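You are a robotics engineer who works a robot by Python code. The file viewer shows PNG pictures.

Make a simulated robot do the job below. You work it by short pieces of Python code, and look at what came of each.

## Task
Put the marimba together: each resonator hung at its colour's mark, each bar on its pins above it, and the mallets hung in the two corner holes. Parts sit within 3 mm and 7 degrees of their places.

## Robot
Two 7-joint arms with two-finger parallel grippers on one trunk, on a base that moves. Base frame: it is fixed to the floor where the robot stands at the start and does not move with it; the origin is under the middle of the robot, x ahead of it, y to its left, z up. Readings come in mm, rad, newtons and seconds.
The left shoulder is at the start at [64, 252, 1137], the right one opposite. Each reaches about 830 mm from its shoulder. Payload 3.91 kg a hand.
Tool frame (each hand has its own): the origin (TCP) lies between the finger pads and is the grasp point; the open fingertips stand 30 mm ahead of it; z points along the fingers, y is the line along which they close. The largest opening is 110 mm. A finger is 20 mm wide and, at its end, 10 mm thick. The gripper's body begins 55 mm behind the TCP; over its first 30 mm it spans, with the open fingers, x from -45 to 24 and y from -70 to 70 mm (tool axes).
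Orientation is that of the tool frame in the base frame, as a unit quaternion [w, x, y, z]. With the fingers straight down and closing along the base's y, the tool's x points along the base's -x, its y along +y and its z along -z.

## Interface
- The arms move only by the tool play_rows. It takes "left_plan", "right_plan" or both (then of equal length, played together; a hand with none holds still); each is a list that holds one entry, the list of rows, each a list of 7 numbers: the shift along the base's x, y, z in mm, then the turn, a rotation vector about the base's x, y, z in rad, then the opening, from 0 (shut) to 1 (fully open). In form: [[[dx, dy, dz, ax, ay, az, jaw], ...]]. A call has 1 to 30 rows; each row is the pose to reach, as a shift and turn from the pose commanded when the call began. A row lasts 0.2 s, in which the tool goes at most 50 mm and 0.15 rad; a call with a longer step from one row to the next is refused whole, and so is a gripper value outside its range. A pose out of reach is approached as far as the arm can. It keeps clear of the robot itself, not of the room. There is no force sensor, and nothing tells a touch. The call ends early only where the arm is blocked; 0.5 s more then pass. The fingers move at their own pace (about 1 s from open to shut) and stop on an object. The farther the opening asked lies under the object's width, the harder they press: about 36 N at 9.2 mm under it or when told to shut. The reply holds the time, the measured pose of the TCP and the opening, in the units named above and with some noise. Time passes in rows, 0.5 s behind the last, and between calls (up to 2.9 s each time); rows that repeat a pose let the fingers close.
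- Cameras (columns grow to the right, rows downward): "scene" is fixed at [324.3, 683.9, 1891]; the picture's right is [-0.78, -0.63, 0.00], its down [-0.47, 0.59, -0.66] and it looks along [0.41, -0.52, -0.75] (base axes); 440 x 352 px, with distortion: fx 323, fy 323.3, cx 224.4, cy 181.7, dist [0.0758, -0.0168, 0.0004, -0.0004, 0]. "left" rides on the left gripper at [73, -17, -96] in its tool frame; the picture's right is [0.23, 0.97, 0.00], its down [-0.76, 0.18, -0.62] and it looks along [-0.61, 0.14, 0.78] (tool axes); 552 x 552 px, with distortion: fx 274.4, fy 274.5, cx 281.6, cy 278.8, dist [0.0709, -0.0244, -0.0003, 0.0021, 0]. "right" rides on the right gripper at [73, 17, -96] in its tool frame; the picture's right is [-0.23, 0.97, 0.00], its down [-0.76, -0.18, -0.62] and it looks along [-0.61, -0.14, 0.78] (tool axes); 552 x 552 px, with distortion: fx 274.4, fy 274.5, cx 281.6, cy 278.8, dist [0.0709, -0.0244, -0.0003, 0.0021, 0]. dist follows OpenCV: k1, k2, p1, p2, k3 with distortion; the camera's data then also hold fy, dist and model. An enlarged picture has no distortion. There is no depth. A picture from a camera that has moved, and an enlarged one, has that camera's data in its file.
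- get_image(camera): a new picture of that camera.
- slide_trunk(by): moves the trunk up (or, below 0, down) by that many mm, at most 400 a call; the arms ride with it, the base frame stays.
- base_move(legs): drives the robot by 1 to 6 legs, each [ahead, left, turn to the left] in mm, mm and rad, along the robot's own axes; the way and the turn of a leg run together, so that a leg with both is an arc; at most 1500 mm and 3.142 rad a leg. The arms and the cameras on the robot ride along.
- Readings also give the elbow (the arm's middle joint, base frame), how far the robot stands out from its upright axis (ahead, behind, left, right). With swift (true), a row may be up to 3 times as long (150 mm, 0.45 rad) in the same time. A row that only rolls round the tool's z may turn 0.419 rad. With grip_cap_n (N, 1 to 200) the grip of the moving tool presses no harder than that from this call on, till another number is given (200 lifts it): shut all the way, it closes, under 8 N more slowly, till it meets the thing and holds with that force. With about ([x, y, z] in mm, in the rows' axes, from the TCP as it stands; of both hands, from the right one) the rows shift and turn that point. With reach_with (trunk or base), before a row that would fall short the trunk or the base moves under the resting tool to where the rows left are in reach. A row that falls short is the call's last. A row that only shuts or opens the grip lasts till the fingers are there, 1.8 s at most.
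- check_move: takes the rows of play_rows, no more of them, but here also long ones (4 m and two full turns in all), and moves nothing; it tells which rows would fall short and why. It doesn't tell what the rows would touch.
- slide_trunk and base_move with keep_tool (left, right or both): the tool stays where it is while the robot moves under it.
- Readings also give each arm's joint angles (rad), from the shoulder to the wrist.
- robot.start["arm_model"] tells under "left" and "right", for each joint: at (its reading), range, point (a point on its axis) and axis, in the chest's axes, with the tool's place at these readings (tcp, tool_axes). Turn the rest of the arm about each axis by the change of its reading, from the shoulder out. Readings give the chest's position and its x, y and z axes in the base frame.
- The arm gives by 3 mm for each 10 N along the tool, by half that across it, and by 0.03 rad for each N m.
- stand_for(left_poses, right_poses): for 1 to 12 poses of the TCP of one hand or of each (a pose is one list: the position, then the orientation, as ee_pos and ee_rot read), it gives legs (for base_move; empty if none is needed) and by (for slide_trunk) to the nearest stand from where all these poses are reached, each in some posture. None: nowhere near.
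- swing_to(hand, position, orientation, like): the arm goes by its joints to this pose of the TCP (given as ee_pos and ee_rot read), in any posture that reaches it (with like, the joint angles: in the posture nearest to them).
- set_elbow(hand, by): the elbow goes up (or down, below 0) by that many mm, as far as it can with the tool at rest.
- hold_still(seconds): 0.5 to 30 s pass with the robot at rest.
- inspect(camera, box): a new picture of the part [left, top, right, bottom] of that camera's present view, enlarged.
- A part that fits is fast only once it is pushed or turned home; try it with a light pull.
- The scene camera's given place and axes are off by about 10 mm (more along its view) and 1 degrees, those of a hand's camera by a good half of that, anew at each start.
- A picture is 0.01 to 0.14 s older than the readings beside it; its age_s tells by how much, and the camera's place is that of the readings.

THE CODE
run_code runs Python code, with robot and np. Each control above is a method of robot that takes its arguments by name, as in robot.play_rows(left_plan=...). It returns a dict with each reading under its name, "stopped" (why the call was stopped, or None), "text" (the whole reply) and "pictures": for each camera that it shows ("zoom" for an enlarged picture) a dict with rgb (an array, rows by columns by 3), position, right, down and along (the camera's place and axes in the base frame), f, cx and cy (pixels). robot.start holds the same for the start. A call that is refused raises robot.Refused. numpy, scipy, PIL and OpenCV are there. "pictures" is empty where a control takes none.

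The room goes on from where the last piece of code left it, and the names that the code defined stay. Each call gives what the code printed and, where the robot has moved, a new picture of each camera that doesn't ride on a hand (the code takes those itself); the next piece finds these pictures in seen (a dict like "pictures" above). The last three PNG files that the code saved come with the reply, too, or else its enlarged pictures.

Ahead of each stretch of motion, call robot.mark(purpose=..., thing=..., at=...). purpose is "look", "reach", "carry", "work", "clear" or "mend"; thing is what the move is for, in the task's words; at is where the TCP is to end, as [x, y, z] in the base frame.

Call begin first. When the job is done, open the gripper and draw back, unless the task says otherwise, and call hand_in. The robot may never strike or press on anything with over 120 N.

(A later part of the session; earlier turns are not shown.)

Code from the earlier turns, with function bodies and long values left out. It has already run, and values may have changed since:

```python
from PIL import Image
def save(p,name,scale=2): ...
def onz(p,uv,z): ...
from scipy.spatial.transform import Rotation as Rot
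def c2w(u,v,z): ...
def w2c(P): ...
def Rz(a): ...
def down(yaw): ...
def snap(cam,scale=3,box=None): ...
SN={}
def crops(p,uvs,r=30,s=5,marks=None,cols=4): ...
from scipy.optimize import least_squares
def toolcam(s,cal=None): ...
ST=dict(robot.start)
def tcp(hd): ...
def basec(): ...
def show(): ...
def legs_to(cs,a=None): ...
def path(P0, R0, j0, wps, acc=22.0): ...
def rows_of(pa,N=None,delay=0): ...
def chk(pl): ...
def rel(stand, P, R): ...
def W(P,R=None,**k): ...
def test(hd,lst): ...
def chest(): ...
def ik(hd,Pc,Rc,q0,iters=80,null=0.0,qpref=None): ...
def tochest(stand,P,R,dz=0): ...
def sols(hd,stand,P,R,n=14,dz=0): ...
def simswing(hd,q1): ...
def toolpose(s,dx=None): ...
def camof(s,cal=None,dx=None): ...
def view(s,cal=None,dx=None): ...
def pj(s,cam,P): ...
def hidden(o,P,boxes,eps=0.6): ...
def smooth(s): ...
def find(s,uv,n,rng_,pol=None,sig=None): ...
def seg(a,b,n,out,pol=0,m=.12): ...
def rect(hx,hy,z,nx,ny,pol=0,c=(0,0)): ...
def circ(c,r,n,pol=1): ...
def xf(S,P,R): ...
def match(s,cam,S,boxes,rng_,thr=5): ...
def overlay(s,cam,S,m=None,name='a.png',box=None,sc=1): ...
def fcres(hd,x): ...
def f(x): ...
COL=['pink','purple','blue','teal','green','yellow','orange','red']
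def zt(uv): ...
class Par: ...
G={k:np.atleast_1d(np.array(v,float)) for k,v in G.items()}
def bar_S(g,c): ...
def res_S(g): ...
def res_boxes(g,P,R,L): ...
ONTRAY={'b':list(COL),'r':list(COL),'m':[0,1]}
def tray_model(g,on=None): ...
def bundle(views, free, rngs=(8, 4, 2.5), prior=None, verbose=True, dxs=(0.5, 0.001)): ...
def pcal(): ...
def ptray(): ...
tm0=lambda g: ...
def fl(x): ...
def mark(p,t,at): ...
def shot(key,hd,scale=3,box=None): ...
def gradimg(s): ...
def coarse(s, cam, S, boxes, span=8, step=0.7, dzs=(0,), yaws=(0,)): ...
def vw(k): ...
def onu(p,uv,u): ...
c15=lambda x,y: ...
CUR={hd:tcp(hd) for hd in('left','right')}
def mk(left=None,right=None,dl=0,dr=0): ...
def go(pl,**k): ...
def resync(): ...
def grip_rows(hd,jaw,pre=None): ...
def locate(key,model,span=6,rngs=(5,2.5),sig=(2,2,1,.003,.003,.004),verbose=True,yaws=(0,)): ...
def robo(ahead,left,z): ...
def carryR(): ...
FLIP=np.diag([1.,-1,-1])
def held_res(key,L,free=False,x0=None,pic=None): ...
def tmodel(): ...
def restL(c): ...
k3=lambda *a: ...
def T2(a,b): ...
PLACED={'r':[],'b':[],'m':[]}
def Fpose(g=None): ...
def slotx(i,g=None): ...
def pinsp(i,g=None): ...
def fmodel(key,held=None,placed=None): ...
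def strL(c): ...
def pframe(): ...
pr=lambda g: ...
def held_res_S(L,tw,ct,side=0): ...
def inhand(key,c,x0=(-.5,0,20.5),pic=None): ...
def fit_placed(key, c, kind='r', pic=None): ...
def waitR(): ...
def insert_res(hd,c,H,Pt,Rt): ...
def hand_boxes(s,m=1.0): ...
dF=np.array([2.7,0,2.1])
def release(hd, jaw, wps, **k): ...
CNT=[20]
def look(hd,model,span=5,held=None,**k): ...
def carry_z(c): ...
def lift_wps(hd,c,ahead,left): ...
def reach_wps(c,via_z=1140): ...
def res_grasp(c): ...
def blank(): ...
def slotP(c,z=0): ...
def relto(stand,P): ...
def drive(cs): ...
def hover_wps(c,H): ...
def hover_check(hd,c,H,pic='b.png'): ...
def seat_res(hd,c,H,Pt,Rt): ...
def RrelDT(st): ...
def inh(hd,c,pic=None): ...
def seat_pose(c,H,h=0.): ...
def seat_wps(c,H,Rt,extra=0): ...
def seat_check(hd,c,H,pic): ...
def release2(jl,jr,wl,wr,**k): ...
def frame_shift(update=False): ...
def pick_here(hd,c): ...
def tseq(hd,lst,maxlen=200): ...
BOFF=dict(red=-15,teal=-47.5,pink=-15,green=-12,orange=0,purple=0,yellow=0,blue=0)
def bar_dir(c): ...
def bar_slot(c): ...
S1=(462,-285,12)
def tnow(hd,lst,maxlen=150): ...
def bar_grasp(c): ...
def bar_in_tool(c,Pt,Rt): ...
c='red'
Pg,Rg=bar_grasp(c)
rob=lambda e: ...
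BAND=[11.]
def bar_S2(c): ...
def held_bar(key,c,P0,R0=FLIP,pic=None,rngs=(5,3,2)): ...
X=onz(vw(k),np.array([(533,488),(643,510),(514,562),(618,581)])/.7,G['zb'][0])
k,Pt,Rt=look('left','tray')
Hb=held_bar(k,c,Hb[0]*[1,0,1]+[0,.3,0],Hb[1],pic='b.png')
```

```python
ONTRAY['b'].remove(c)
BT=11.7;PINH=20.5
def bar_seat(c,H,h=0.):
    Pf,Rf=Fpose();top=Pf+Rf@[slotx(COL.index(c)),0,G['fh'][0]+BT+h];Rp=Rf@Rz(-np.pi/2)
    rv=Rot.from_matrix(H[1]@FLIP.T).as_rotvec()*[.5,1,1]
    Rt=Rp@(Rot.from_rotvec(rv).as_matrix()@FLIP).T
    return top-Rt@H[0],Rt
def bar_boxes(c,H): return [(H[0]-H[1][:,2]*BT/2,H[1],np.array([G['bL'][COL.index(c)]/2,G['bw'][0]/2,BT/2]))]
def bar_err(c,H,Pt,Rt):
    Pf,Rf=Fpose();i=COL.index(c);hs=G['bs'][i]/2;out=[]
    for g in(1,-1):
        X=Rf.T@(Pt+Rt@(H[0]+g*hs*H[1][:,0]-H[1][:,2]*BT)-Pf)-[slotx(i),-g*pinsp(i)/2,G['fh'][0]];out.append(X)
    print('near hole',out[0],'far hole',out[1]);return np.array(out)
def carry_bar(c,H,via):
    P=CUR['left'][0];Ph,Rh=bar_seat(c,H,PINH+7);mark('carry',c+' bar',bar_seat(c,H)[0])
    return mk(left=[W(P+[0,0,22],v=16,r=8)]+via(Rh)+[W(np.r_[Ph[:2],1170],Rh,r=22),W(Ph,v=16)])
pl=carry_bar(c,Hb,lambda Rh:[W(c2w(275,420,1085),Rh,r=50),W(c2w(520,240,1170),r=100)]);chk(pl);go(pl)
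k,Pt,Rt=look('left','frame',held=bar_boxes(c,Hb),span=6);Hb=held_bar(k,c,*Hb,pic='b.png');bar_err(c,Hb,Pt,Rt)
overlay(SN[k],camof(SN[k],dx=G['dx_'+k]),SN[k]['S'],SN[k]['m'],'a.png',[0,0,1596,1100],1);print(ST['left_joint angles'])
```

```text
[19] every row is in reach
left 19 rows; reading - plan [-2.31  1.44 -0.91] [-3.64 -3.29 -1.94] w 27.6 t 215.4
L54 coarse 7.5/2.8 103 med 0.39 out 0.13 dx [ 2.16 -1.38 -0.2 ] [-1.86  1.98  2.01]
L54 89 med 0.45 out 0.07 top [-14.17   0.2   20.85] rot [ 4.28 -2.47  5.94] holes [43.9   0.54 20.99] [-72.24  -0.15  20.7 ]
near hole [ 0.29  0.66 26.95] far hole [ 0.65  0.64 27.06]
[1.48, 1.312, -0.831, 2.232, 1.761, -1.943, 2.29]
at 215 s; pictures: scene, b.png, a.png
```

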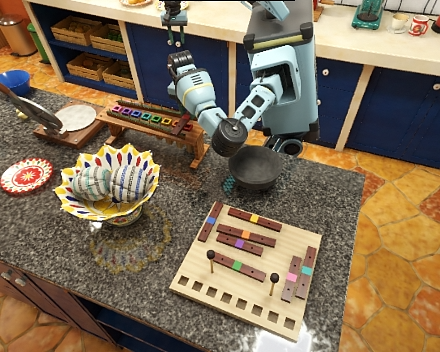

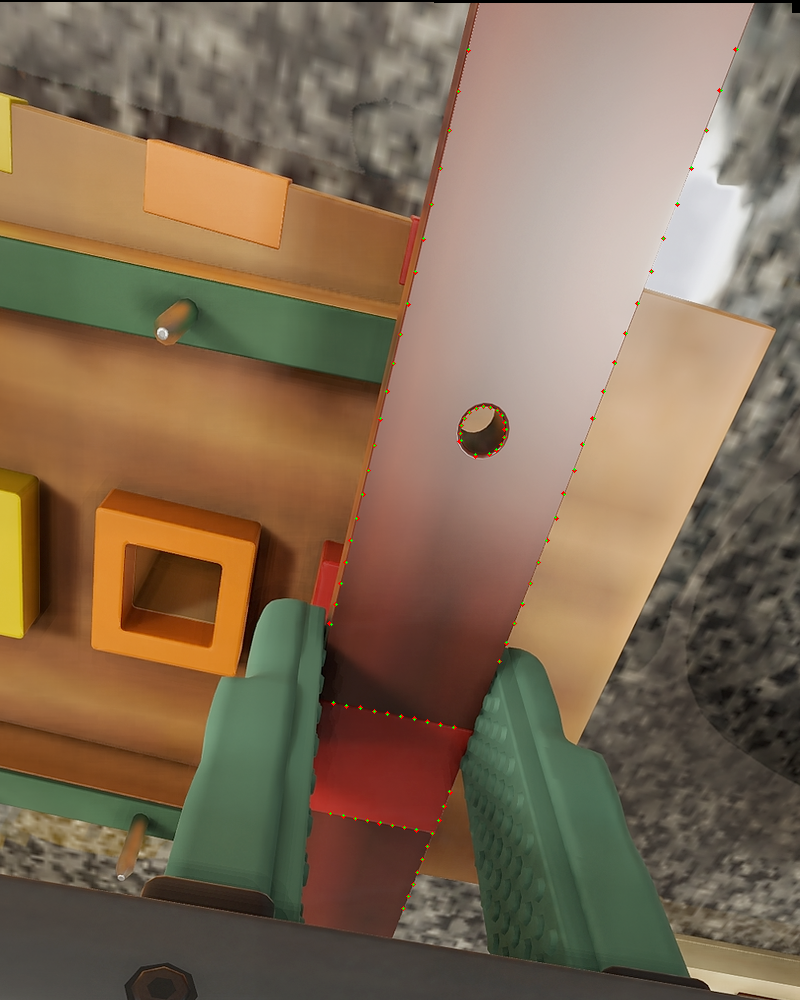

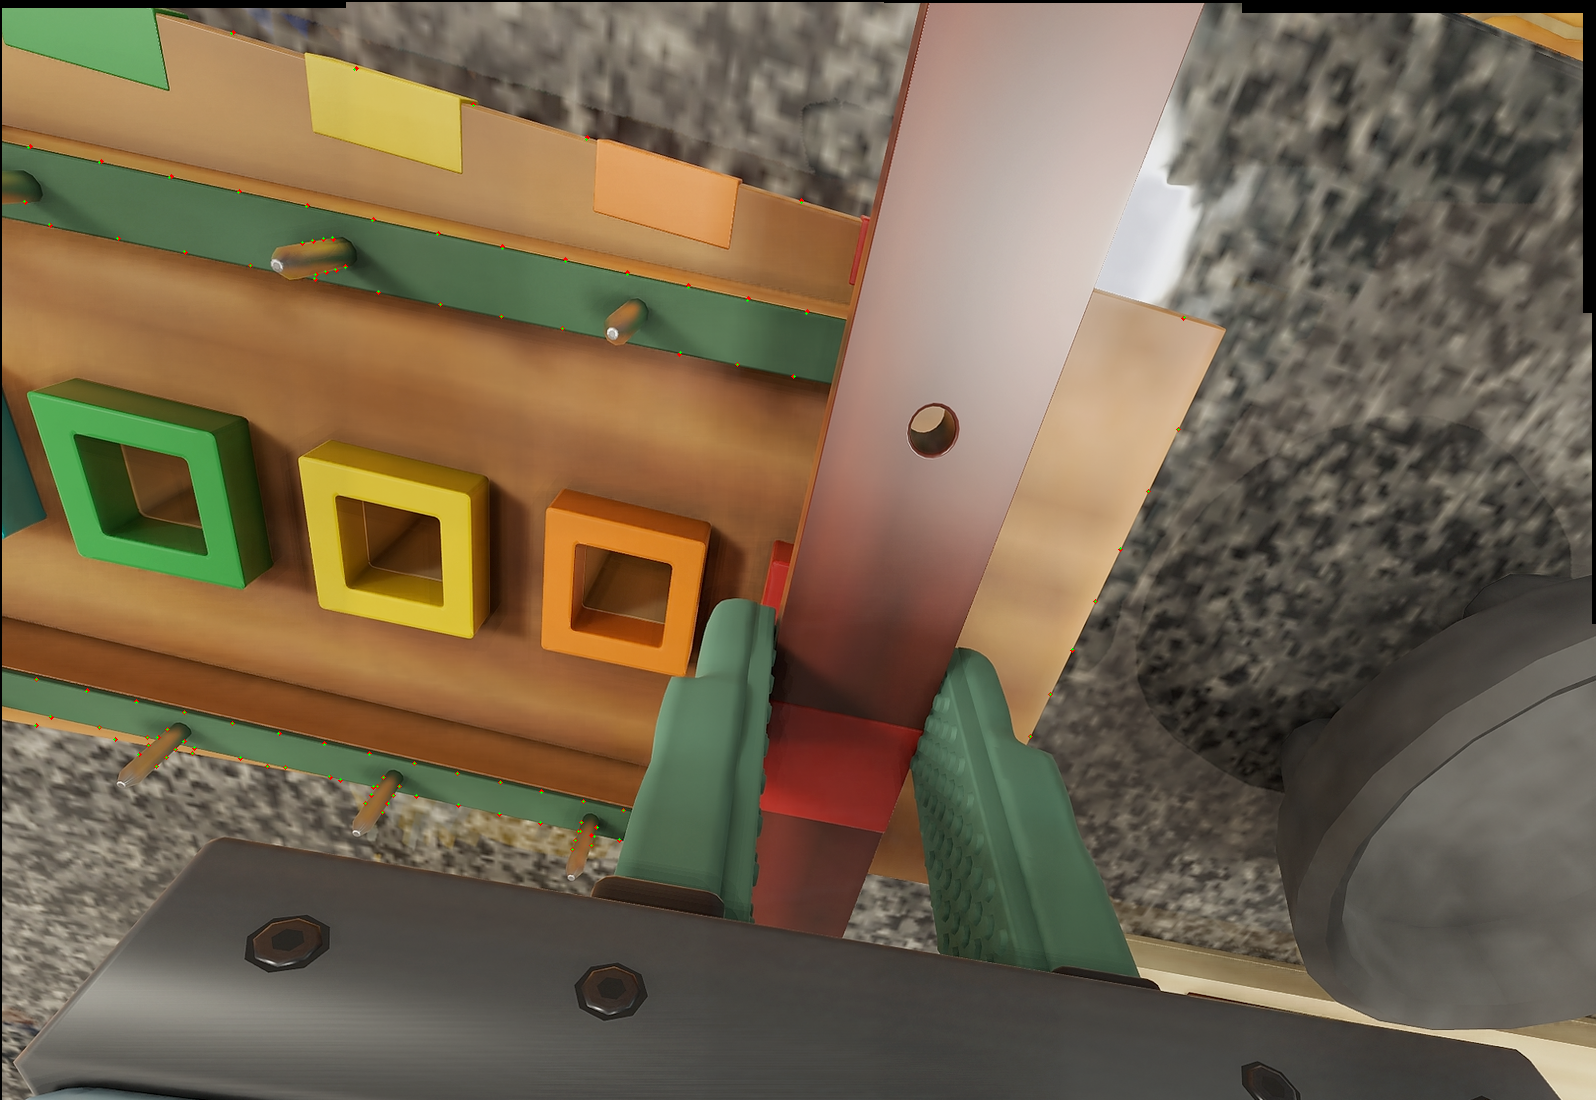

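```python
print('elbow',w2c(ST['left_elbow']))
Pf,Rf=Fpose();v_=vw(k)
tips=[((612,333),6,-1),((277,265),5,-1),((572,877),6,1),((356,832),5,1),((122,783),4,1)]
for zt in(40,40.5,41):
    print(zt,[((Rf.T@(onz(v_,uv,Pf[2]+zt)-Pf))[:2]-[slotx(i),g*pinsp(i)/2]).round(2).tolist() for uv,i,g in tips])
print([(Rf.T@(onz(v_,uv,Pf[2]+.4)-Pf)-[slotx(i),0,0]).round(2).tolist() for uv,i in[((598,141),6),((740,181),6),((729,248),6),((595,212),6),((305,54),5),((462,100),5),((461,172),5),((313,132),5)]])
Image.fromarray(crops(SN[k],[t[0] for t in tips],r=20,s=6,cols=5)).save('a.png')
```

```text
elbow [ 472.67  300.42 1217.3 ]
40 [[0.61, 0.29], [0.82, 0.36], [0.15, 1.17], [0.74, 0.95], [0.67, 0.69]]
40.5 [[0.52, 0.19], [0.57, 0.26], [0.06, 0.67], [0.49, 0.45], [0.25, 0.2]]
41 [[0.44, 0.09], [0.32, 0.15], [-0.02, 0.16], [0.24, -0.04], [-0.17, -0.28]]
[[12.06, -75.3, 0.4], [-11.97, -75.62, 0.4], [-11.78, -65.79, 0.4], [11.84, -65.46, 0.4], [12.06, -75.25, 0.4], [-12.05, -75.36, 0.4], [-11.66, -65.71, 0.4], [12.11, -65.39, 0.4]]
at 215 s; pictures: a.png
```

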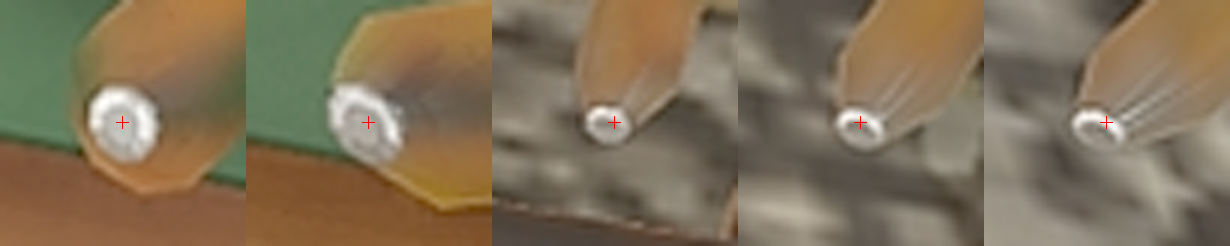

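```python
PINH=21.
_fm0=fmodel
def fmodel(key,held=None,placed=None):
    fn=_fm0(key,held,placed);pl={k:list(v) for k,v in (placed or PLACED).items()}
    def fn2(g):
        S,B=fn(g);P,R=Fpose(g);X=[]
        if SN[key]['cam']!='scene':
            for i in range(8):
                X+=[circ((slotx(i,g),sg*pinsp(i,g)/2,41.),.85,10,-1) for sg in(-1,1)]
                X+=[seg((slotx(i,g)+e*11.95,-75,.3),(slotx(i,g)+e*11.95,-65.6,.3),5,(e,0,0)) for e in(-1,1)]
            S=np.vstack([S,xf(np.vstack(X),P,R)])
        return S,B
    return fn2
def lower_bar(c,H,Rt,extra=0.):
    P1,R1=bar_seat(c,H,PINH+2.5);P3,_=bar_seat(c,H,extra)
    R1=Rot.from_rotvec(Rot.from_matrix(R1@Rt.T).as_rotvec()*.7).as_matrix()@Rt
    return mk(left=[W(P1,R1,v=5,r=1),W(P1-[0,0,9],v=5,r=1),W(P3,v=9)])
Pt,Rt=locate(k,fmodel(k,bar_boxes(c,Hb)),span=6);CUR['left']=(Pt,Rt);bar_err(c,Hb,Pt,Rt)
pl=lower_bar(c,Hb,Rt,.3);chk(pl);go(pl)
k,Pt,Rt=look('left','frame',held=bar_boxes(c,Hb),span=4);Hb=held_bar(k,c,*Hb,pic='b.png');e=bar_err(c,Hb,Pt,Rt)
```

```text
L54 coarse 7.5/2.7 175 med 0.40 out 0.16 dx [ 1.72 -1.37 -0.49] [-0.48 -0.63 -0.48]
near hole [-0.14  0.82 26.63] far hole [ 0.51  0.8  26.8 ]
[5] every row is in reach
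left 5 rows; reading - plan [-2.61  0.33  1.18] [ 2.53 -1.27 -3.01] w 27.6 t 216.8
L55 coarse 7.6/2.4 106 med 0.45 out 0.13 dx [ 0.4  -0.88 -0.26] [ 2.44  1.56 -1.78]
L55 88 med 0.41 out 0.05 top [-14.18   0.31  20.88] rot [ 4.5  -8.91  4.53] holes [43.89  0.57 21.4 ] [-72.25   0.05  20.36]
near hole [-0.74  0.43  0.34] far hole [-0.08  0.4   1.5 ]
at 217 s; pictures: scene, b.png
```

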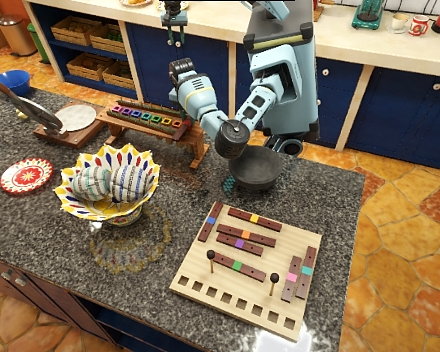

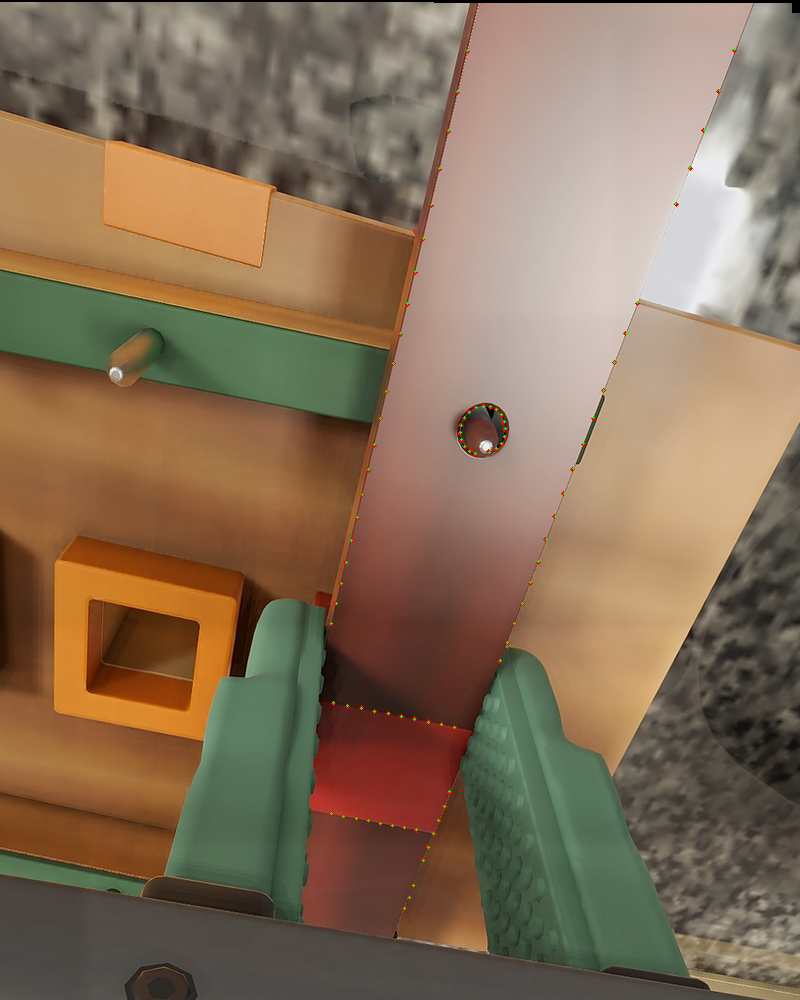

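```python
BOFF['teal']=-50
def next_bar(cprev,cn,jaw,via=None,jrel=.315):
    PLACED['b'].append(cprev);P=CUR['left'][0];Pg,Rg=bar_grasp(cn);mark('reach',cn+' bar',Pg)
    R0=CUR['left'][1];Rm=Rot.from_rotvec(Rot.from_matrix(Rg@R0.T).as_rotvec()*.5).as_matrix()@R0
    if via is None:
        g=w2c(Pg);via=[W(c2w(590,215,1165),Rm,jaw=jaw,r=100),W(c2w(g[0]+8,g[1]-14,1085),Rg,r=45)]
    pl=release('left',jrel,[W(np.r_[P[:2],1172],v=26,r=22)]+via+[W(Pg+[0,0,18],Rg,v=26)]);chk(pl);go(pl)
    k,Pt,Rt=look('left','tray',span=6);Hb=bar_in_tool(cn,Pt,Rt);print('bar in tool',Hb[0],Rot.from_matrix(Hb[1]@FLIP.T).as_rotvec()*1000,'elbow',w2c(ST['left_elbow']),ST['left_joint angles'])
    save(SN[k],'a.png',.7);return k
k=next_bar('red','teal',.35);s=frame_shift(True);save(s,'b.png',1.5)
```

```text
[22] every row is in reach
left 22 rows; reading - plan [-1.08  0.53 -0.93] [-4.33 -9.23  7.48] w 38.5 t 221.9
L56 coarse 6.9/1.5 46 med 0.32 out 0.07 dx [ 2.48 -2.78 -0.49] [ 2.71 -1.5  -0.99]
bar in tool [-51.6   -0.12  37.64] [-7.89 -3.16  7.17] elbow [ 159.75  156.65 1184.5 ] [2.009, 2.431, -1.609, 1.086, 1.414, -1.583, 0.019]
frame moved by [-0.21  0.63] 0.129 316 0.18
at 222 s; pictures: scene, a.png, b.png
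```

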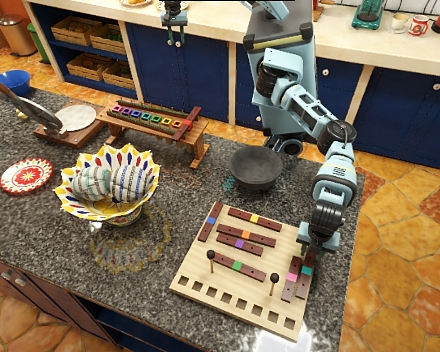

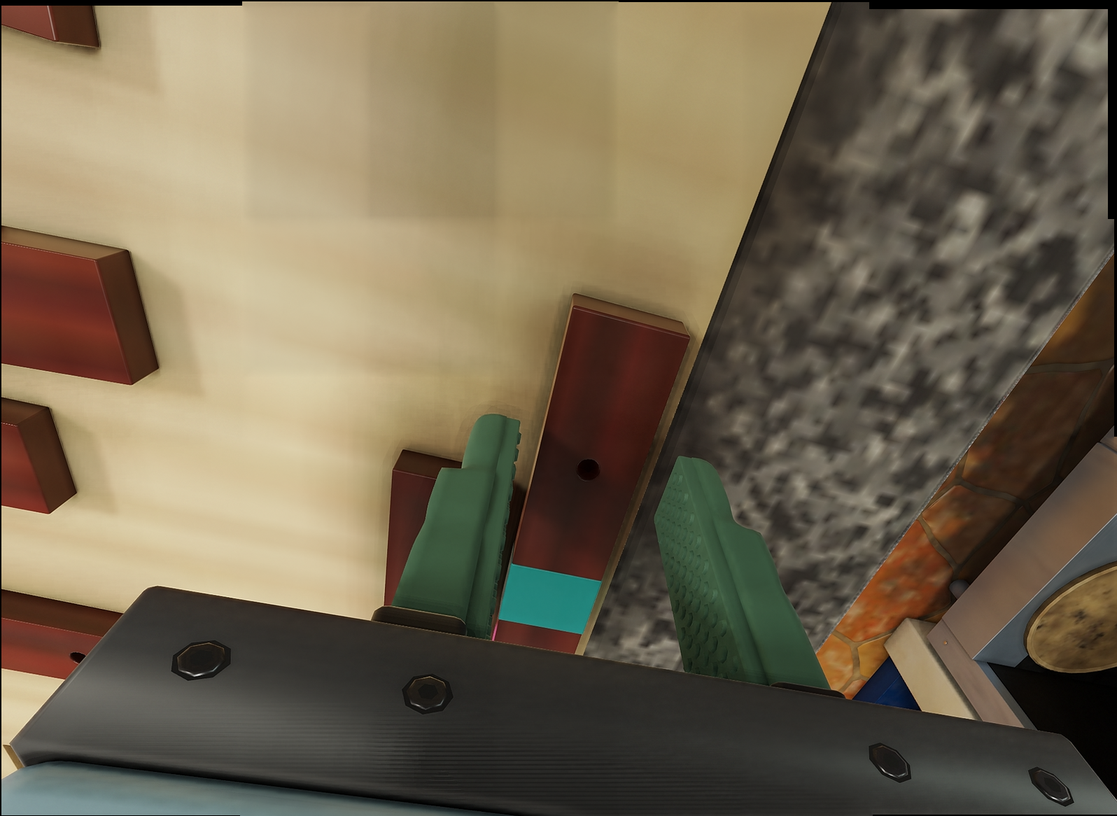

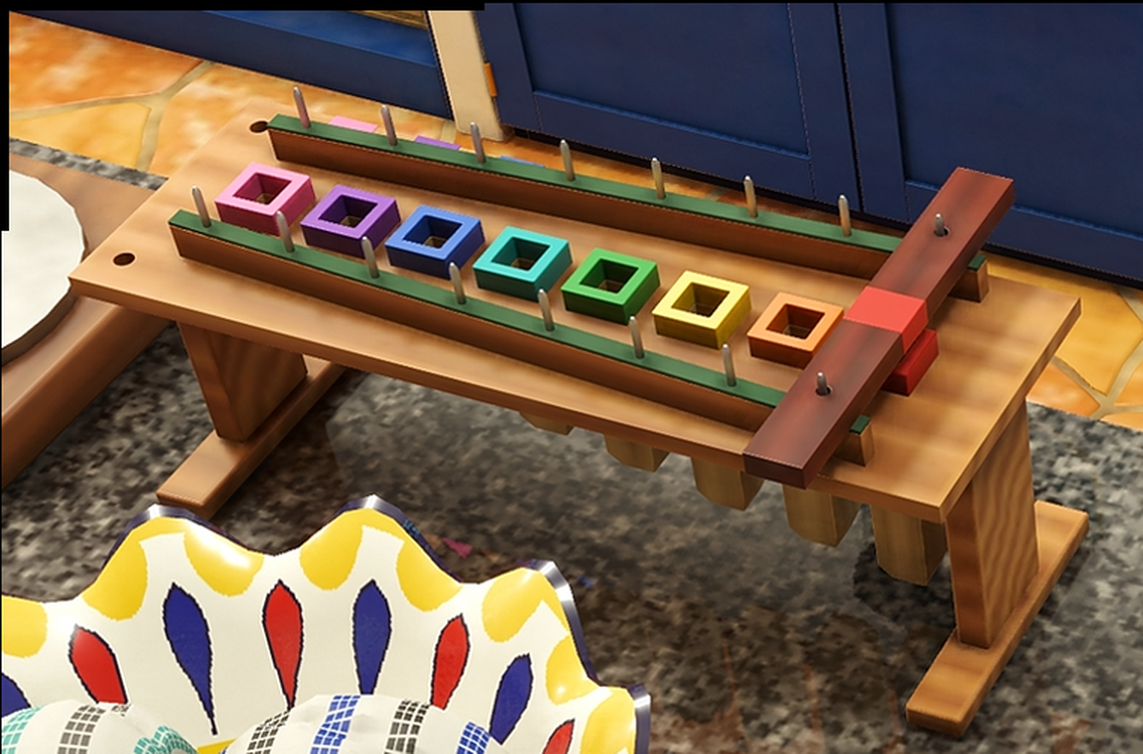

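```python
def grab_bar(c,cap=15,off=np.zeros(3)):
    Pg,Rg=bar_grasp(c);Pg=Pg+off;mark('reach',c+' bar',Pg);Rt=CUR['left'][1]
    Rg=Rot.from_rotvec(Rot.from_matrix(Rg@Rt.T).as_rotvec()*.7).as_matrix()@Rt
    go(grip_rows('left',0.,mk(left=[W(Pg+[0,0,12],Rg,v=6,r=1),W(Pg,v=8)])),grip_cap_n=cap)
    k,Pt,Rt=look('left','tray',span=4);H=bar_in_tool(c,Pt,Rt);print('tray says',H[0],Rot.from_matrix(H[1]@FLIP.T).as_rotvec()*1000)
    assert 25.5<ST['left_width']<29
    rv=Rot.from_matrix(H[1]@FLIP.T).as_rotvec()*[.5,1,0]+[0,0,.003];R0=Rot.from_rotvec(rv).as_matrix()@FLIP
    P0=H[0]*[1,0,1]+[0,.25+.003*H[0][0],0]
    H=held_bar(k,c,P0,R0,pic='b.png');ONTRAY['b'].remove(c);return H
c='teal';Hb0=grab_bar(c,25)
```

```text
left 4 rows; reading - plan [-2.88  1.53  1.67] [-0.64  8.13 -4.67] w 27.5 t 223.9
L57 coarse 6.6/1.6 40 med 0.35 out 0.10 dx [ 2.17 -0.21 -1.55] [ 1.51 -3.27  6.32]
tray says [-49.24  -0.23  20.85] [1.8  0.49 5.94]
L57 65 med 0.38 out 0.03 top [-49.49  -0.15  21.57] rot [ 1.99 -1.43  5.45] holes [-1.38  0.12 21.64] [-97.61  -0.41  21.5 ]
at 224 s; pictures: scene, b.png
```

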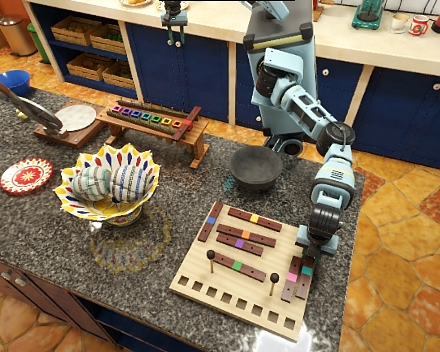

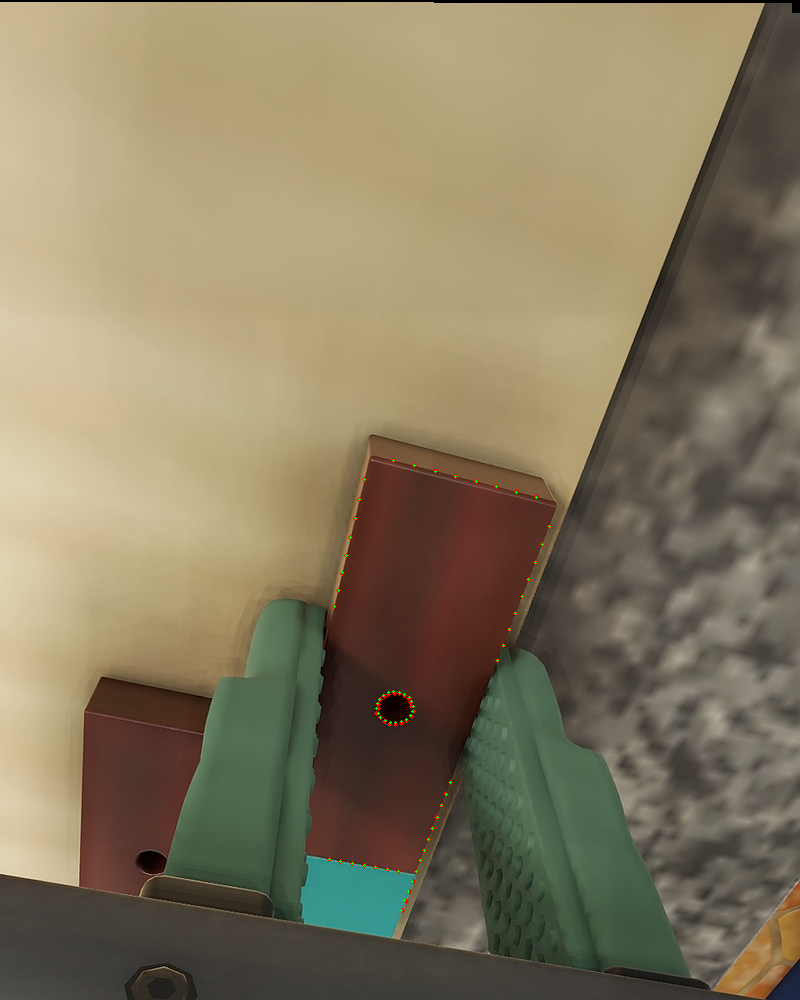

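```python
def hover_bar(c,H0):
    k,Pt,Rt=look('left','frame',held=bar_boxes(c,H0),span=6);H=held_bar(k,c,*H0,pic='b.png');e=bar_err(c,H,Pt,Rt)
    overlay(SN[k],camof(SN[k],dx=G['dx_'+k]),SN[k]['S'],SN[k]['m'],'a.png',[0,0,1596,1100],.8);print('elbow',w2c(ST['left_elbow']),ST['left_joint angles'])
    return H,Pt,Rt
def scene_bar(c,H,Pt,Rt,pic='c.png'):
    # the held bar as the scene camera sees it, in frame coordinates
    s=snap('scene',6,[88,88,216,172]);cam=camof(s);Pf,Rf=Fpose();i_=COL.index(c);S0_=bar_S(G,c)
    P0=Pt+Rt@H[0]+dF;R0=Rt@H[1];SS=lambda x:xf(S0_,P0+x[:3],Rot.from_rotvec(x[3:]).as_matrix()@R0);x=np.zeros(6)
    fake=dict(SN['L%d'%CNT[0]]);B=[(c_+dF,R_,hs+2) for c_,R_,hs in hand_boxes(fake)]
    for rg_ in(5,3,2):
        i,q,n=match(s,cam,SS(x),B,rg_);E=lambda x:((pj(s,cam,SS(x)[i,:3])-q)*n).sum(1)
        x=least_squares(lambda x:np.r_[rob(E(x)),x/np.r_[1.5,1.5,.4,.004,.004,.02]],x,x_scale=[1,1,1,.01,.01,.01]).x
    R=Rot.from_rotvec(x[3:]).as_matrix()@R0;hs=G['bs'][i_]/2
    print('scene:',len(i),np.median(np.abs(E(x))).round(2),[Rf.T@(P0+x[:3]-dF+g*hs*R[:,0]-R[:,2]*BT-Pf)-[slotx(i_),-g*pinsp(i_)/2,G['fh'][0]] for g in(1,-1)])
    overlay(s,cam,SS(x),(i,q,n),pic,[0,0,762,400],1.6)
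pl=carry_bar(c,Hb0,lambda Rh:[W(c2w(185,425,1100),Rh,r=50),W(c2w(520,200,1172),r=100)]);chk(pl);go(pl)
Hb,Pt,Rt=hover_bar(c,Hb0);scene_bar(c,Hb,Pt,Rt)
```

```text
[25] every row is in reach
left 25 rows; reading - plan [-1.86  0.89 -0.18] [-2.74  0.22 -7.09] w 27.5 t 229.4
L58 coarse 7.4/2.2 271 med 0.43 out 0.04 dx [ 1.78 -0.91  0.1 ] [3.19 1.53 0.68]
L58 64 med 0.30 out 0.05 top [-50.17   0.13  22.19] rot [1.79 3.11 2.52] holes [-2.05  0.25 22.04] [-98.28   0.    22.34]
near hole [-0.57  0.85 27.53] far hole [-0.27  0.79 27.14]
elbow [ 625.22  240.8  1258.4 ] [1.92, 0.834, -1.4, 1.614, 1.651, -1.808, 2.159]
scene: 48 0.26 [array([-0.75,  1.48, 27.71]), array([-0.32,  1.42, 26.94])]
at 229 s; pictures: scene, b.png, a.png, c.png
```

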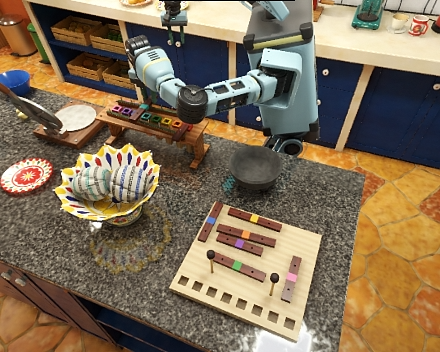

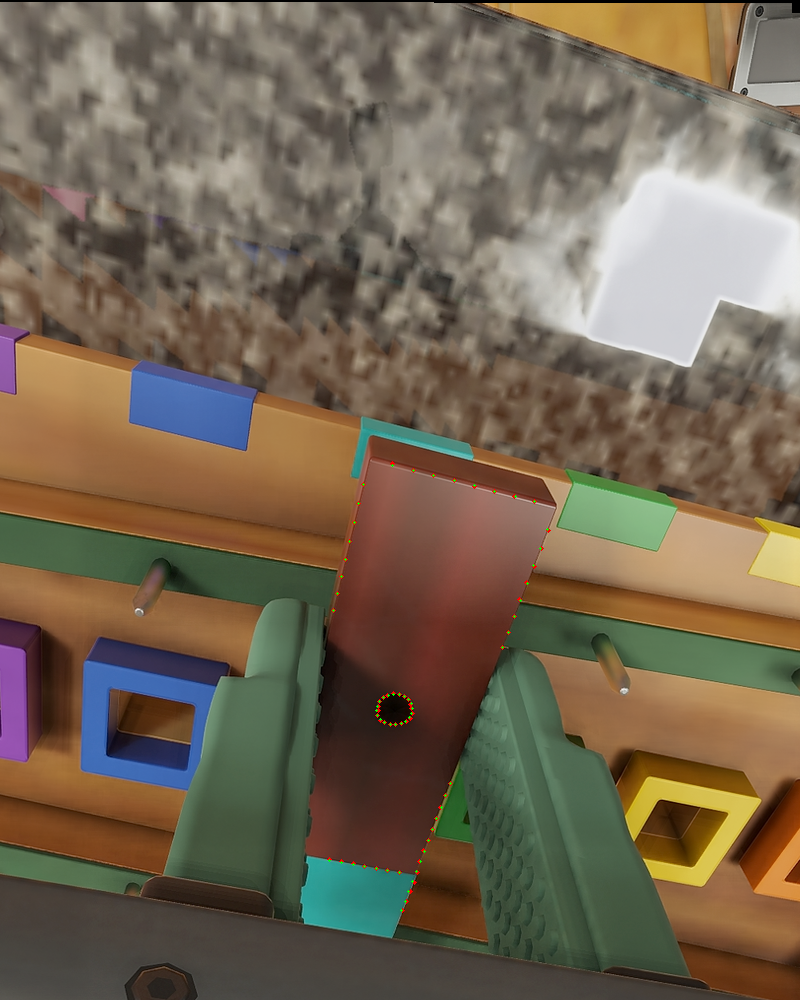

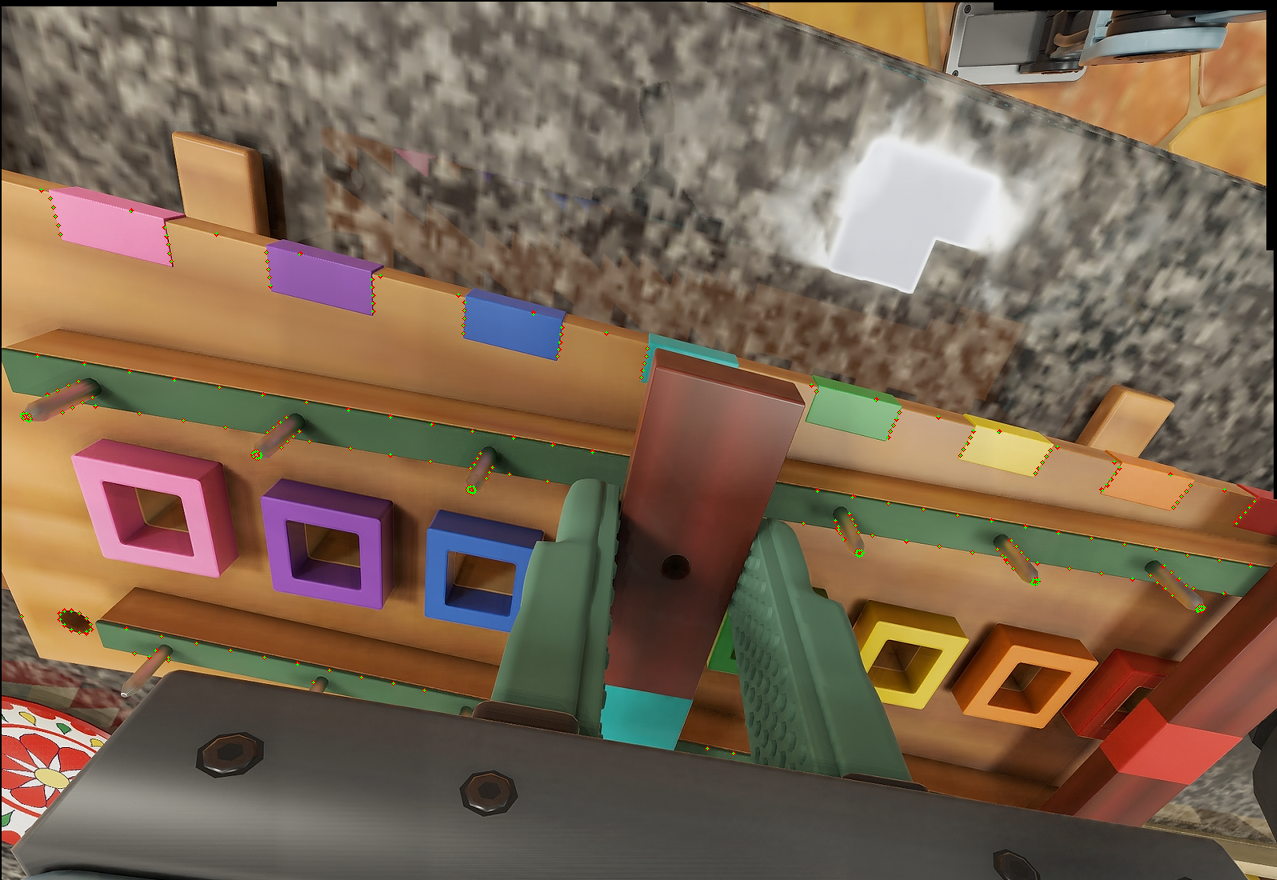

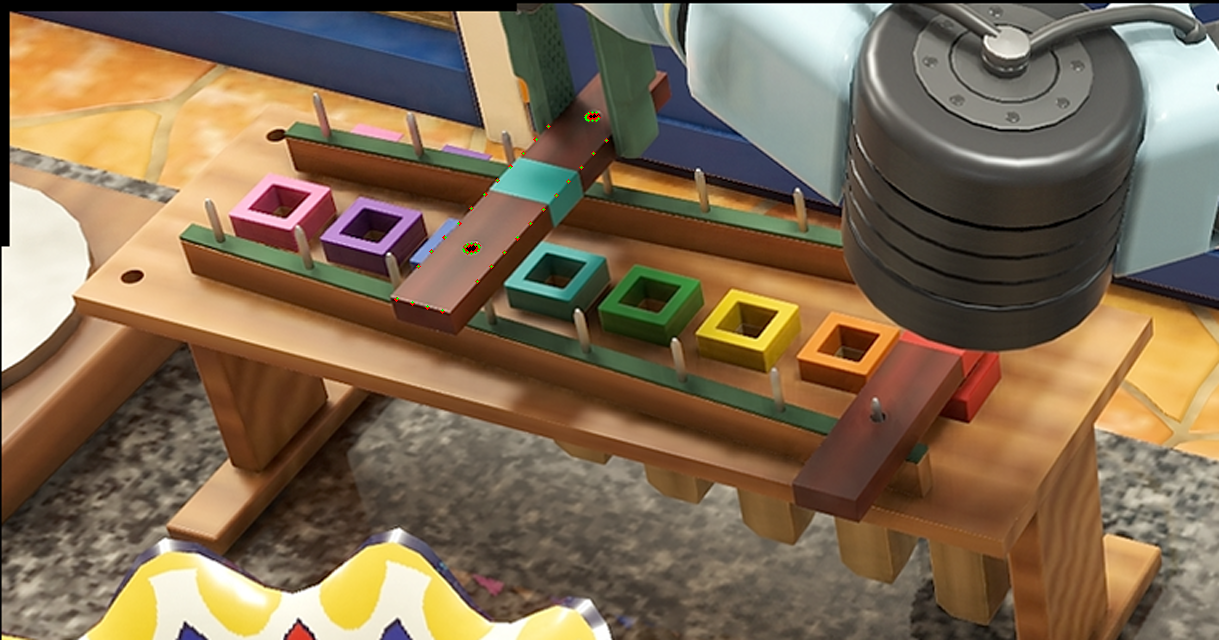

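```python
def put_bar(c,H,Rt,extra=.2):
    pl=lower_bar(c,H,Rt,extra);chk(pl);go(pl)
    k,Pt,Rt=look('left','frame',held=bar_boxes(c,H),span=4);H2=held_bar(k,c,*H,pic='b.png');e=bar_err(c,H2,Pt,Rt);scene_bar(c,H2,Pt,Rt);return e
e=put_bar(c,Hb,Rt)
```

```text
[5] every row is in reach
left 5 rows; reading - plan [-1.72  2.39  1.63] [-5.77 -1.23 -3.23] w 27.5 t 230.8
L59 coarse 7.1/2.2 201 med 0.37 out 0.09 dx [ 0.38  0.21 -0.82] [ 0.84  2.15 -0.56]
L59 60 med 0.25 out 0.07 top [-50.15   0.22  22.24] rot [1.2  4.7  1.11] holes [-2.03  0.27 22.01] [-98.26   0.17  22.47]
near hole [0.08 0.83 1.2 ] far hole [0.23 0.77 0.55]
scene: 47 0.16 [array([-0.12,  1.14,  1.36]), array([0.41, 1.08, 0.42])]
at 231 s; pictures: scene, b.png, c.png
```

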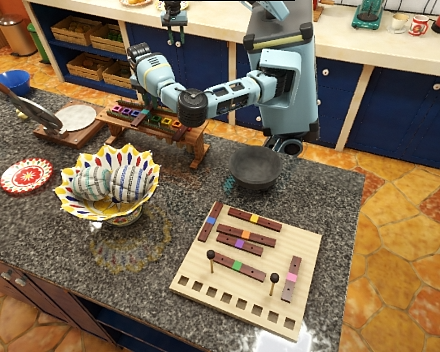

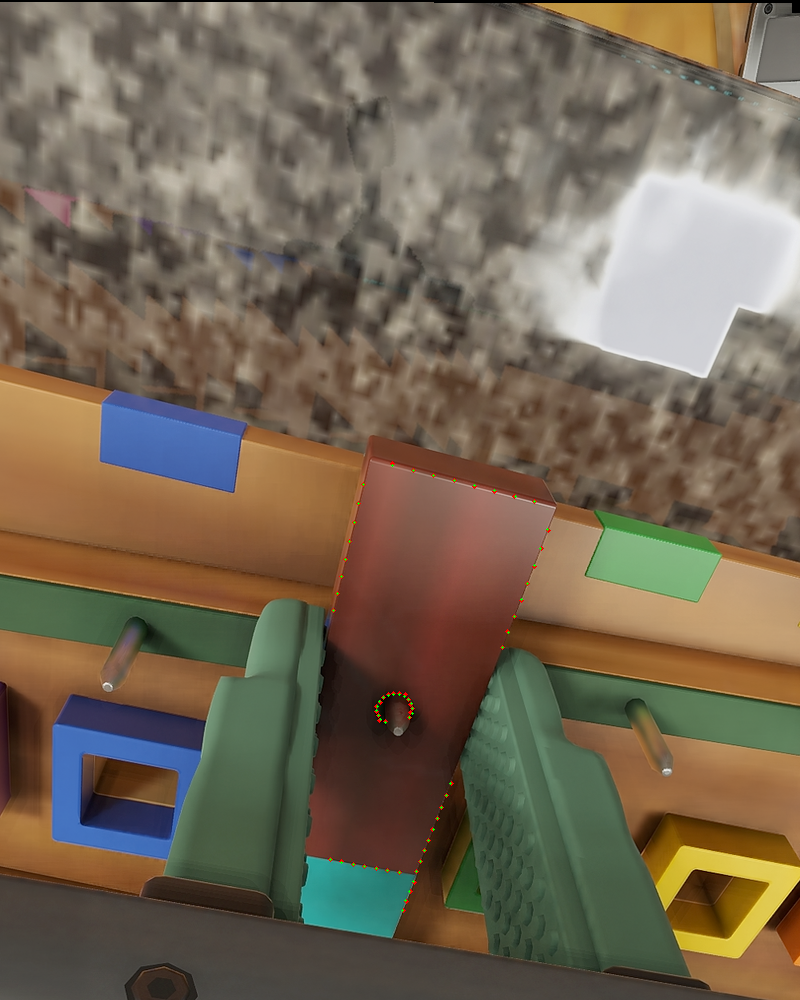

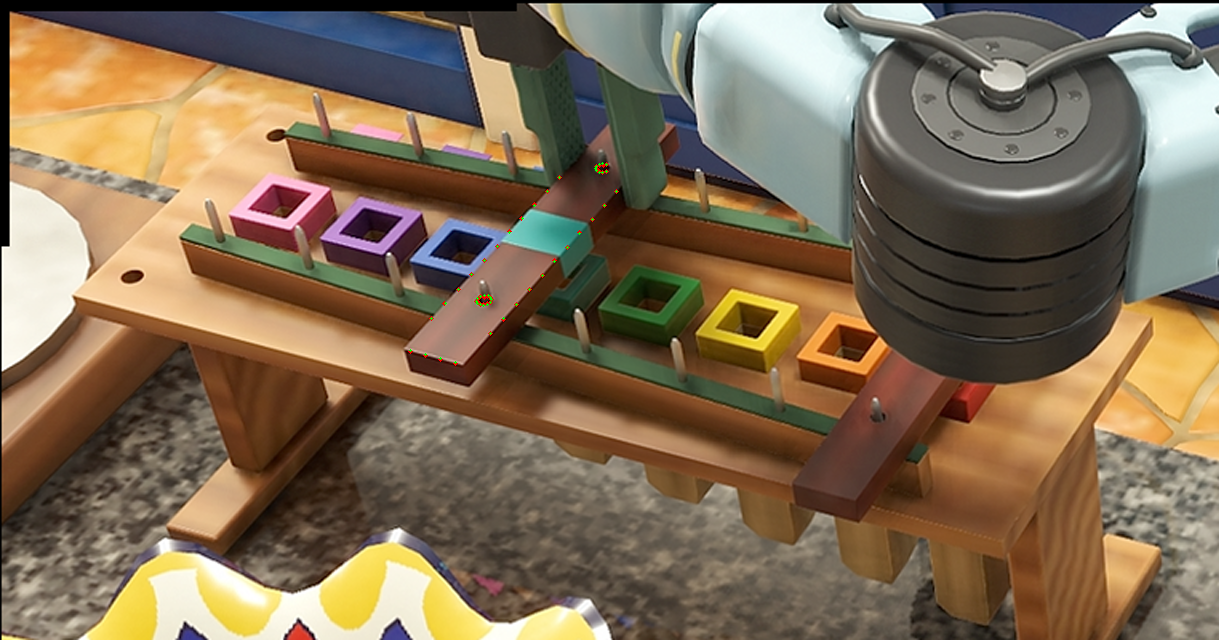

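```python
k=next_bar('teal','pink',.36)
c='pink';Hb0=grab_bar(c,18)
pl=carry_bar(c,Hb0,lambda Rh:[W(c2w(215,480,1100),Rh,r=50),W(c2w(540,215,1172),r=100)]);chk(pl)
```

```text
[26] every row is in reach
left 26 rows; reading - plan [-0.42  1.78  2.17] [ 6.44 -4.75  2.1 ] w 38.4 t 236.7
L60 coarse 6.9/1.4 87 med 0.26 out 0.08 dx [ 3.23 -1.42  0.52] [ 0.23 -1.43  0.09]
bar in tool [-26.39   1.51  41.34] [-4.83  2.92  3.32] elbow [ 213.86  219.52 1210.2 ] [1.923, 2.176, -1.705, 0.784, 1.569, -1.491, -0.03]
left 4 rows; reading - plan [-2.22  0.68  1.07] [-0.08  2.74  1.1 ] w 26.9 t 238.5
L61 coarse 7.2/1.3 52 med 0.21 out 0.08 dx [ 2.88 -0.59 -1.03] [-0.59  0.13 -0.8 ]
tray says [-25.73   0.13  20.79] [-0.19 -0.86  3.2 ]
L61 87 med 0.31 out 0.13 top [-25.24   0.28  20.21] rot [ 0.16 -4.01 -0.61] holes [15.43  0.26 20.38] [-65.92   0.31  20.05]
[27] every row is in reach
at 239 s; pictures: scene, a.png, b.png
```

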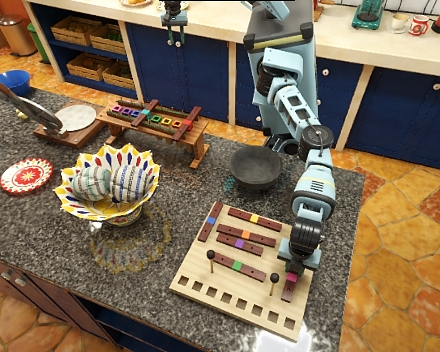

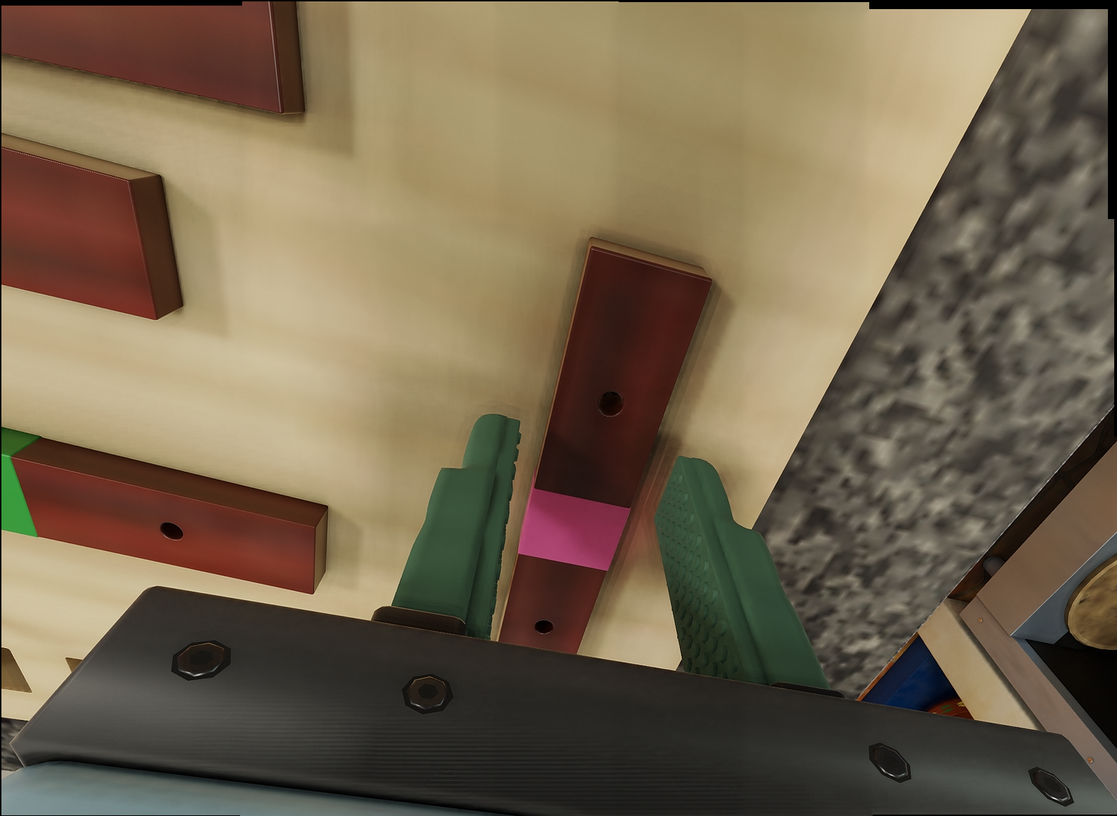

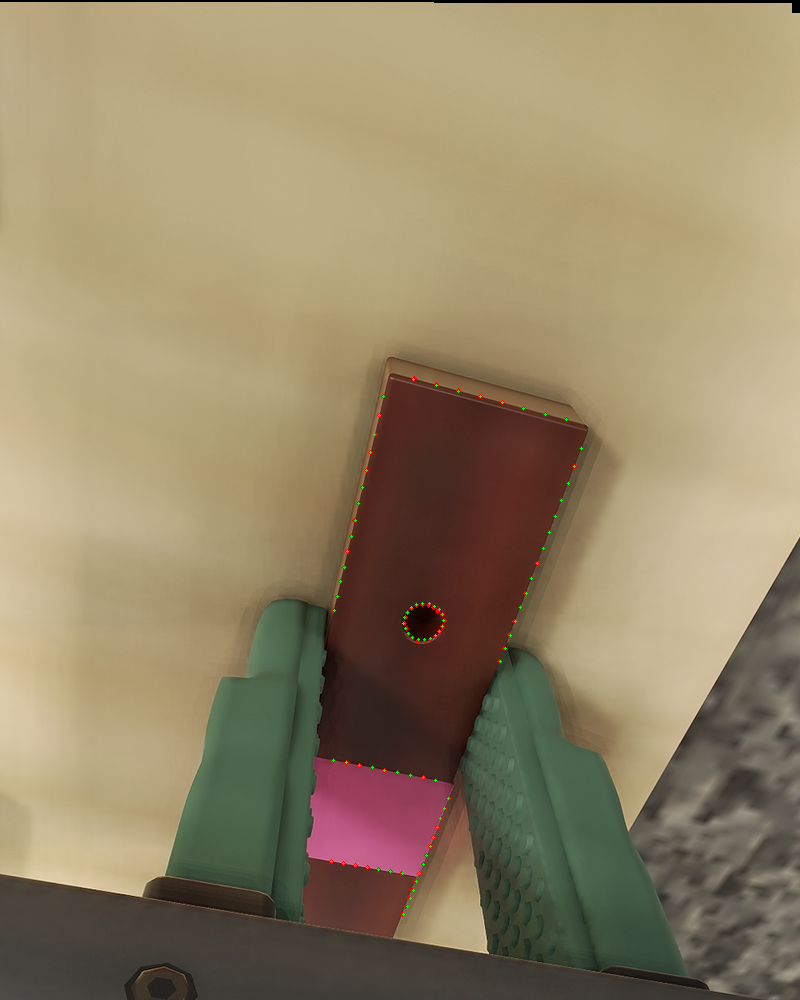

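```python
pl=carry_bar(c,Hb0,lambda Rh:[W(c2w(205,470,1100),Rh,r=50),W(c2w(540,215,1172),r=100)]);go(pl)
Hb,Pt,Rt=hover_bar(c,Hb0);scene_bar(c,Hb,Pt,Rt)
```

```text
left 27 rows; reading - plan [-2.31  1.07 -0.75] [ 5.03  2.75 -3.83] w 27.2 t 244.3
L62 coarse 7.6/2.4 181 med 0.50 out 0.10 dx [ 1.18 -1.26 -0.45] [ 0.87  1.06 -0.07]
L62 87 med 0.29 out 0.15 top [-25.24   0.25  20.1 ] rot [-0.08 -5.95 -0.12] holes [15.43  0.25 20.35] [-65.92   0.26  19.86]
near hole [-1.42  1.13 25.51] far hole [-0.88  1.11 26.13]
elbow [ 723.23  129.64 1273.3 ] [1.957, 0.384, -1.477, 0.703, 1.539, -1.758, 1.681]
scene: 35 0.28 [array([-1.76,  3.29, 25.45]), array([-1.8 ,  3.28, 25.81])]
at 244 s; pictures: scene, b.png, a.png, c.png
```

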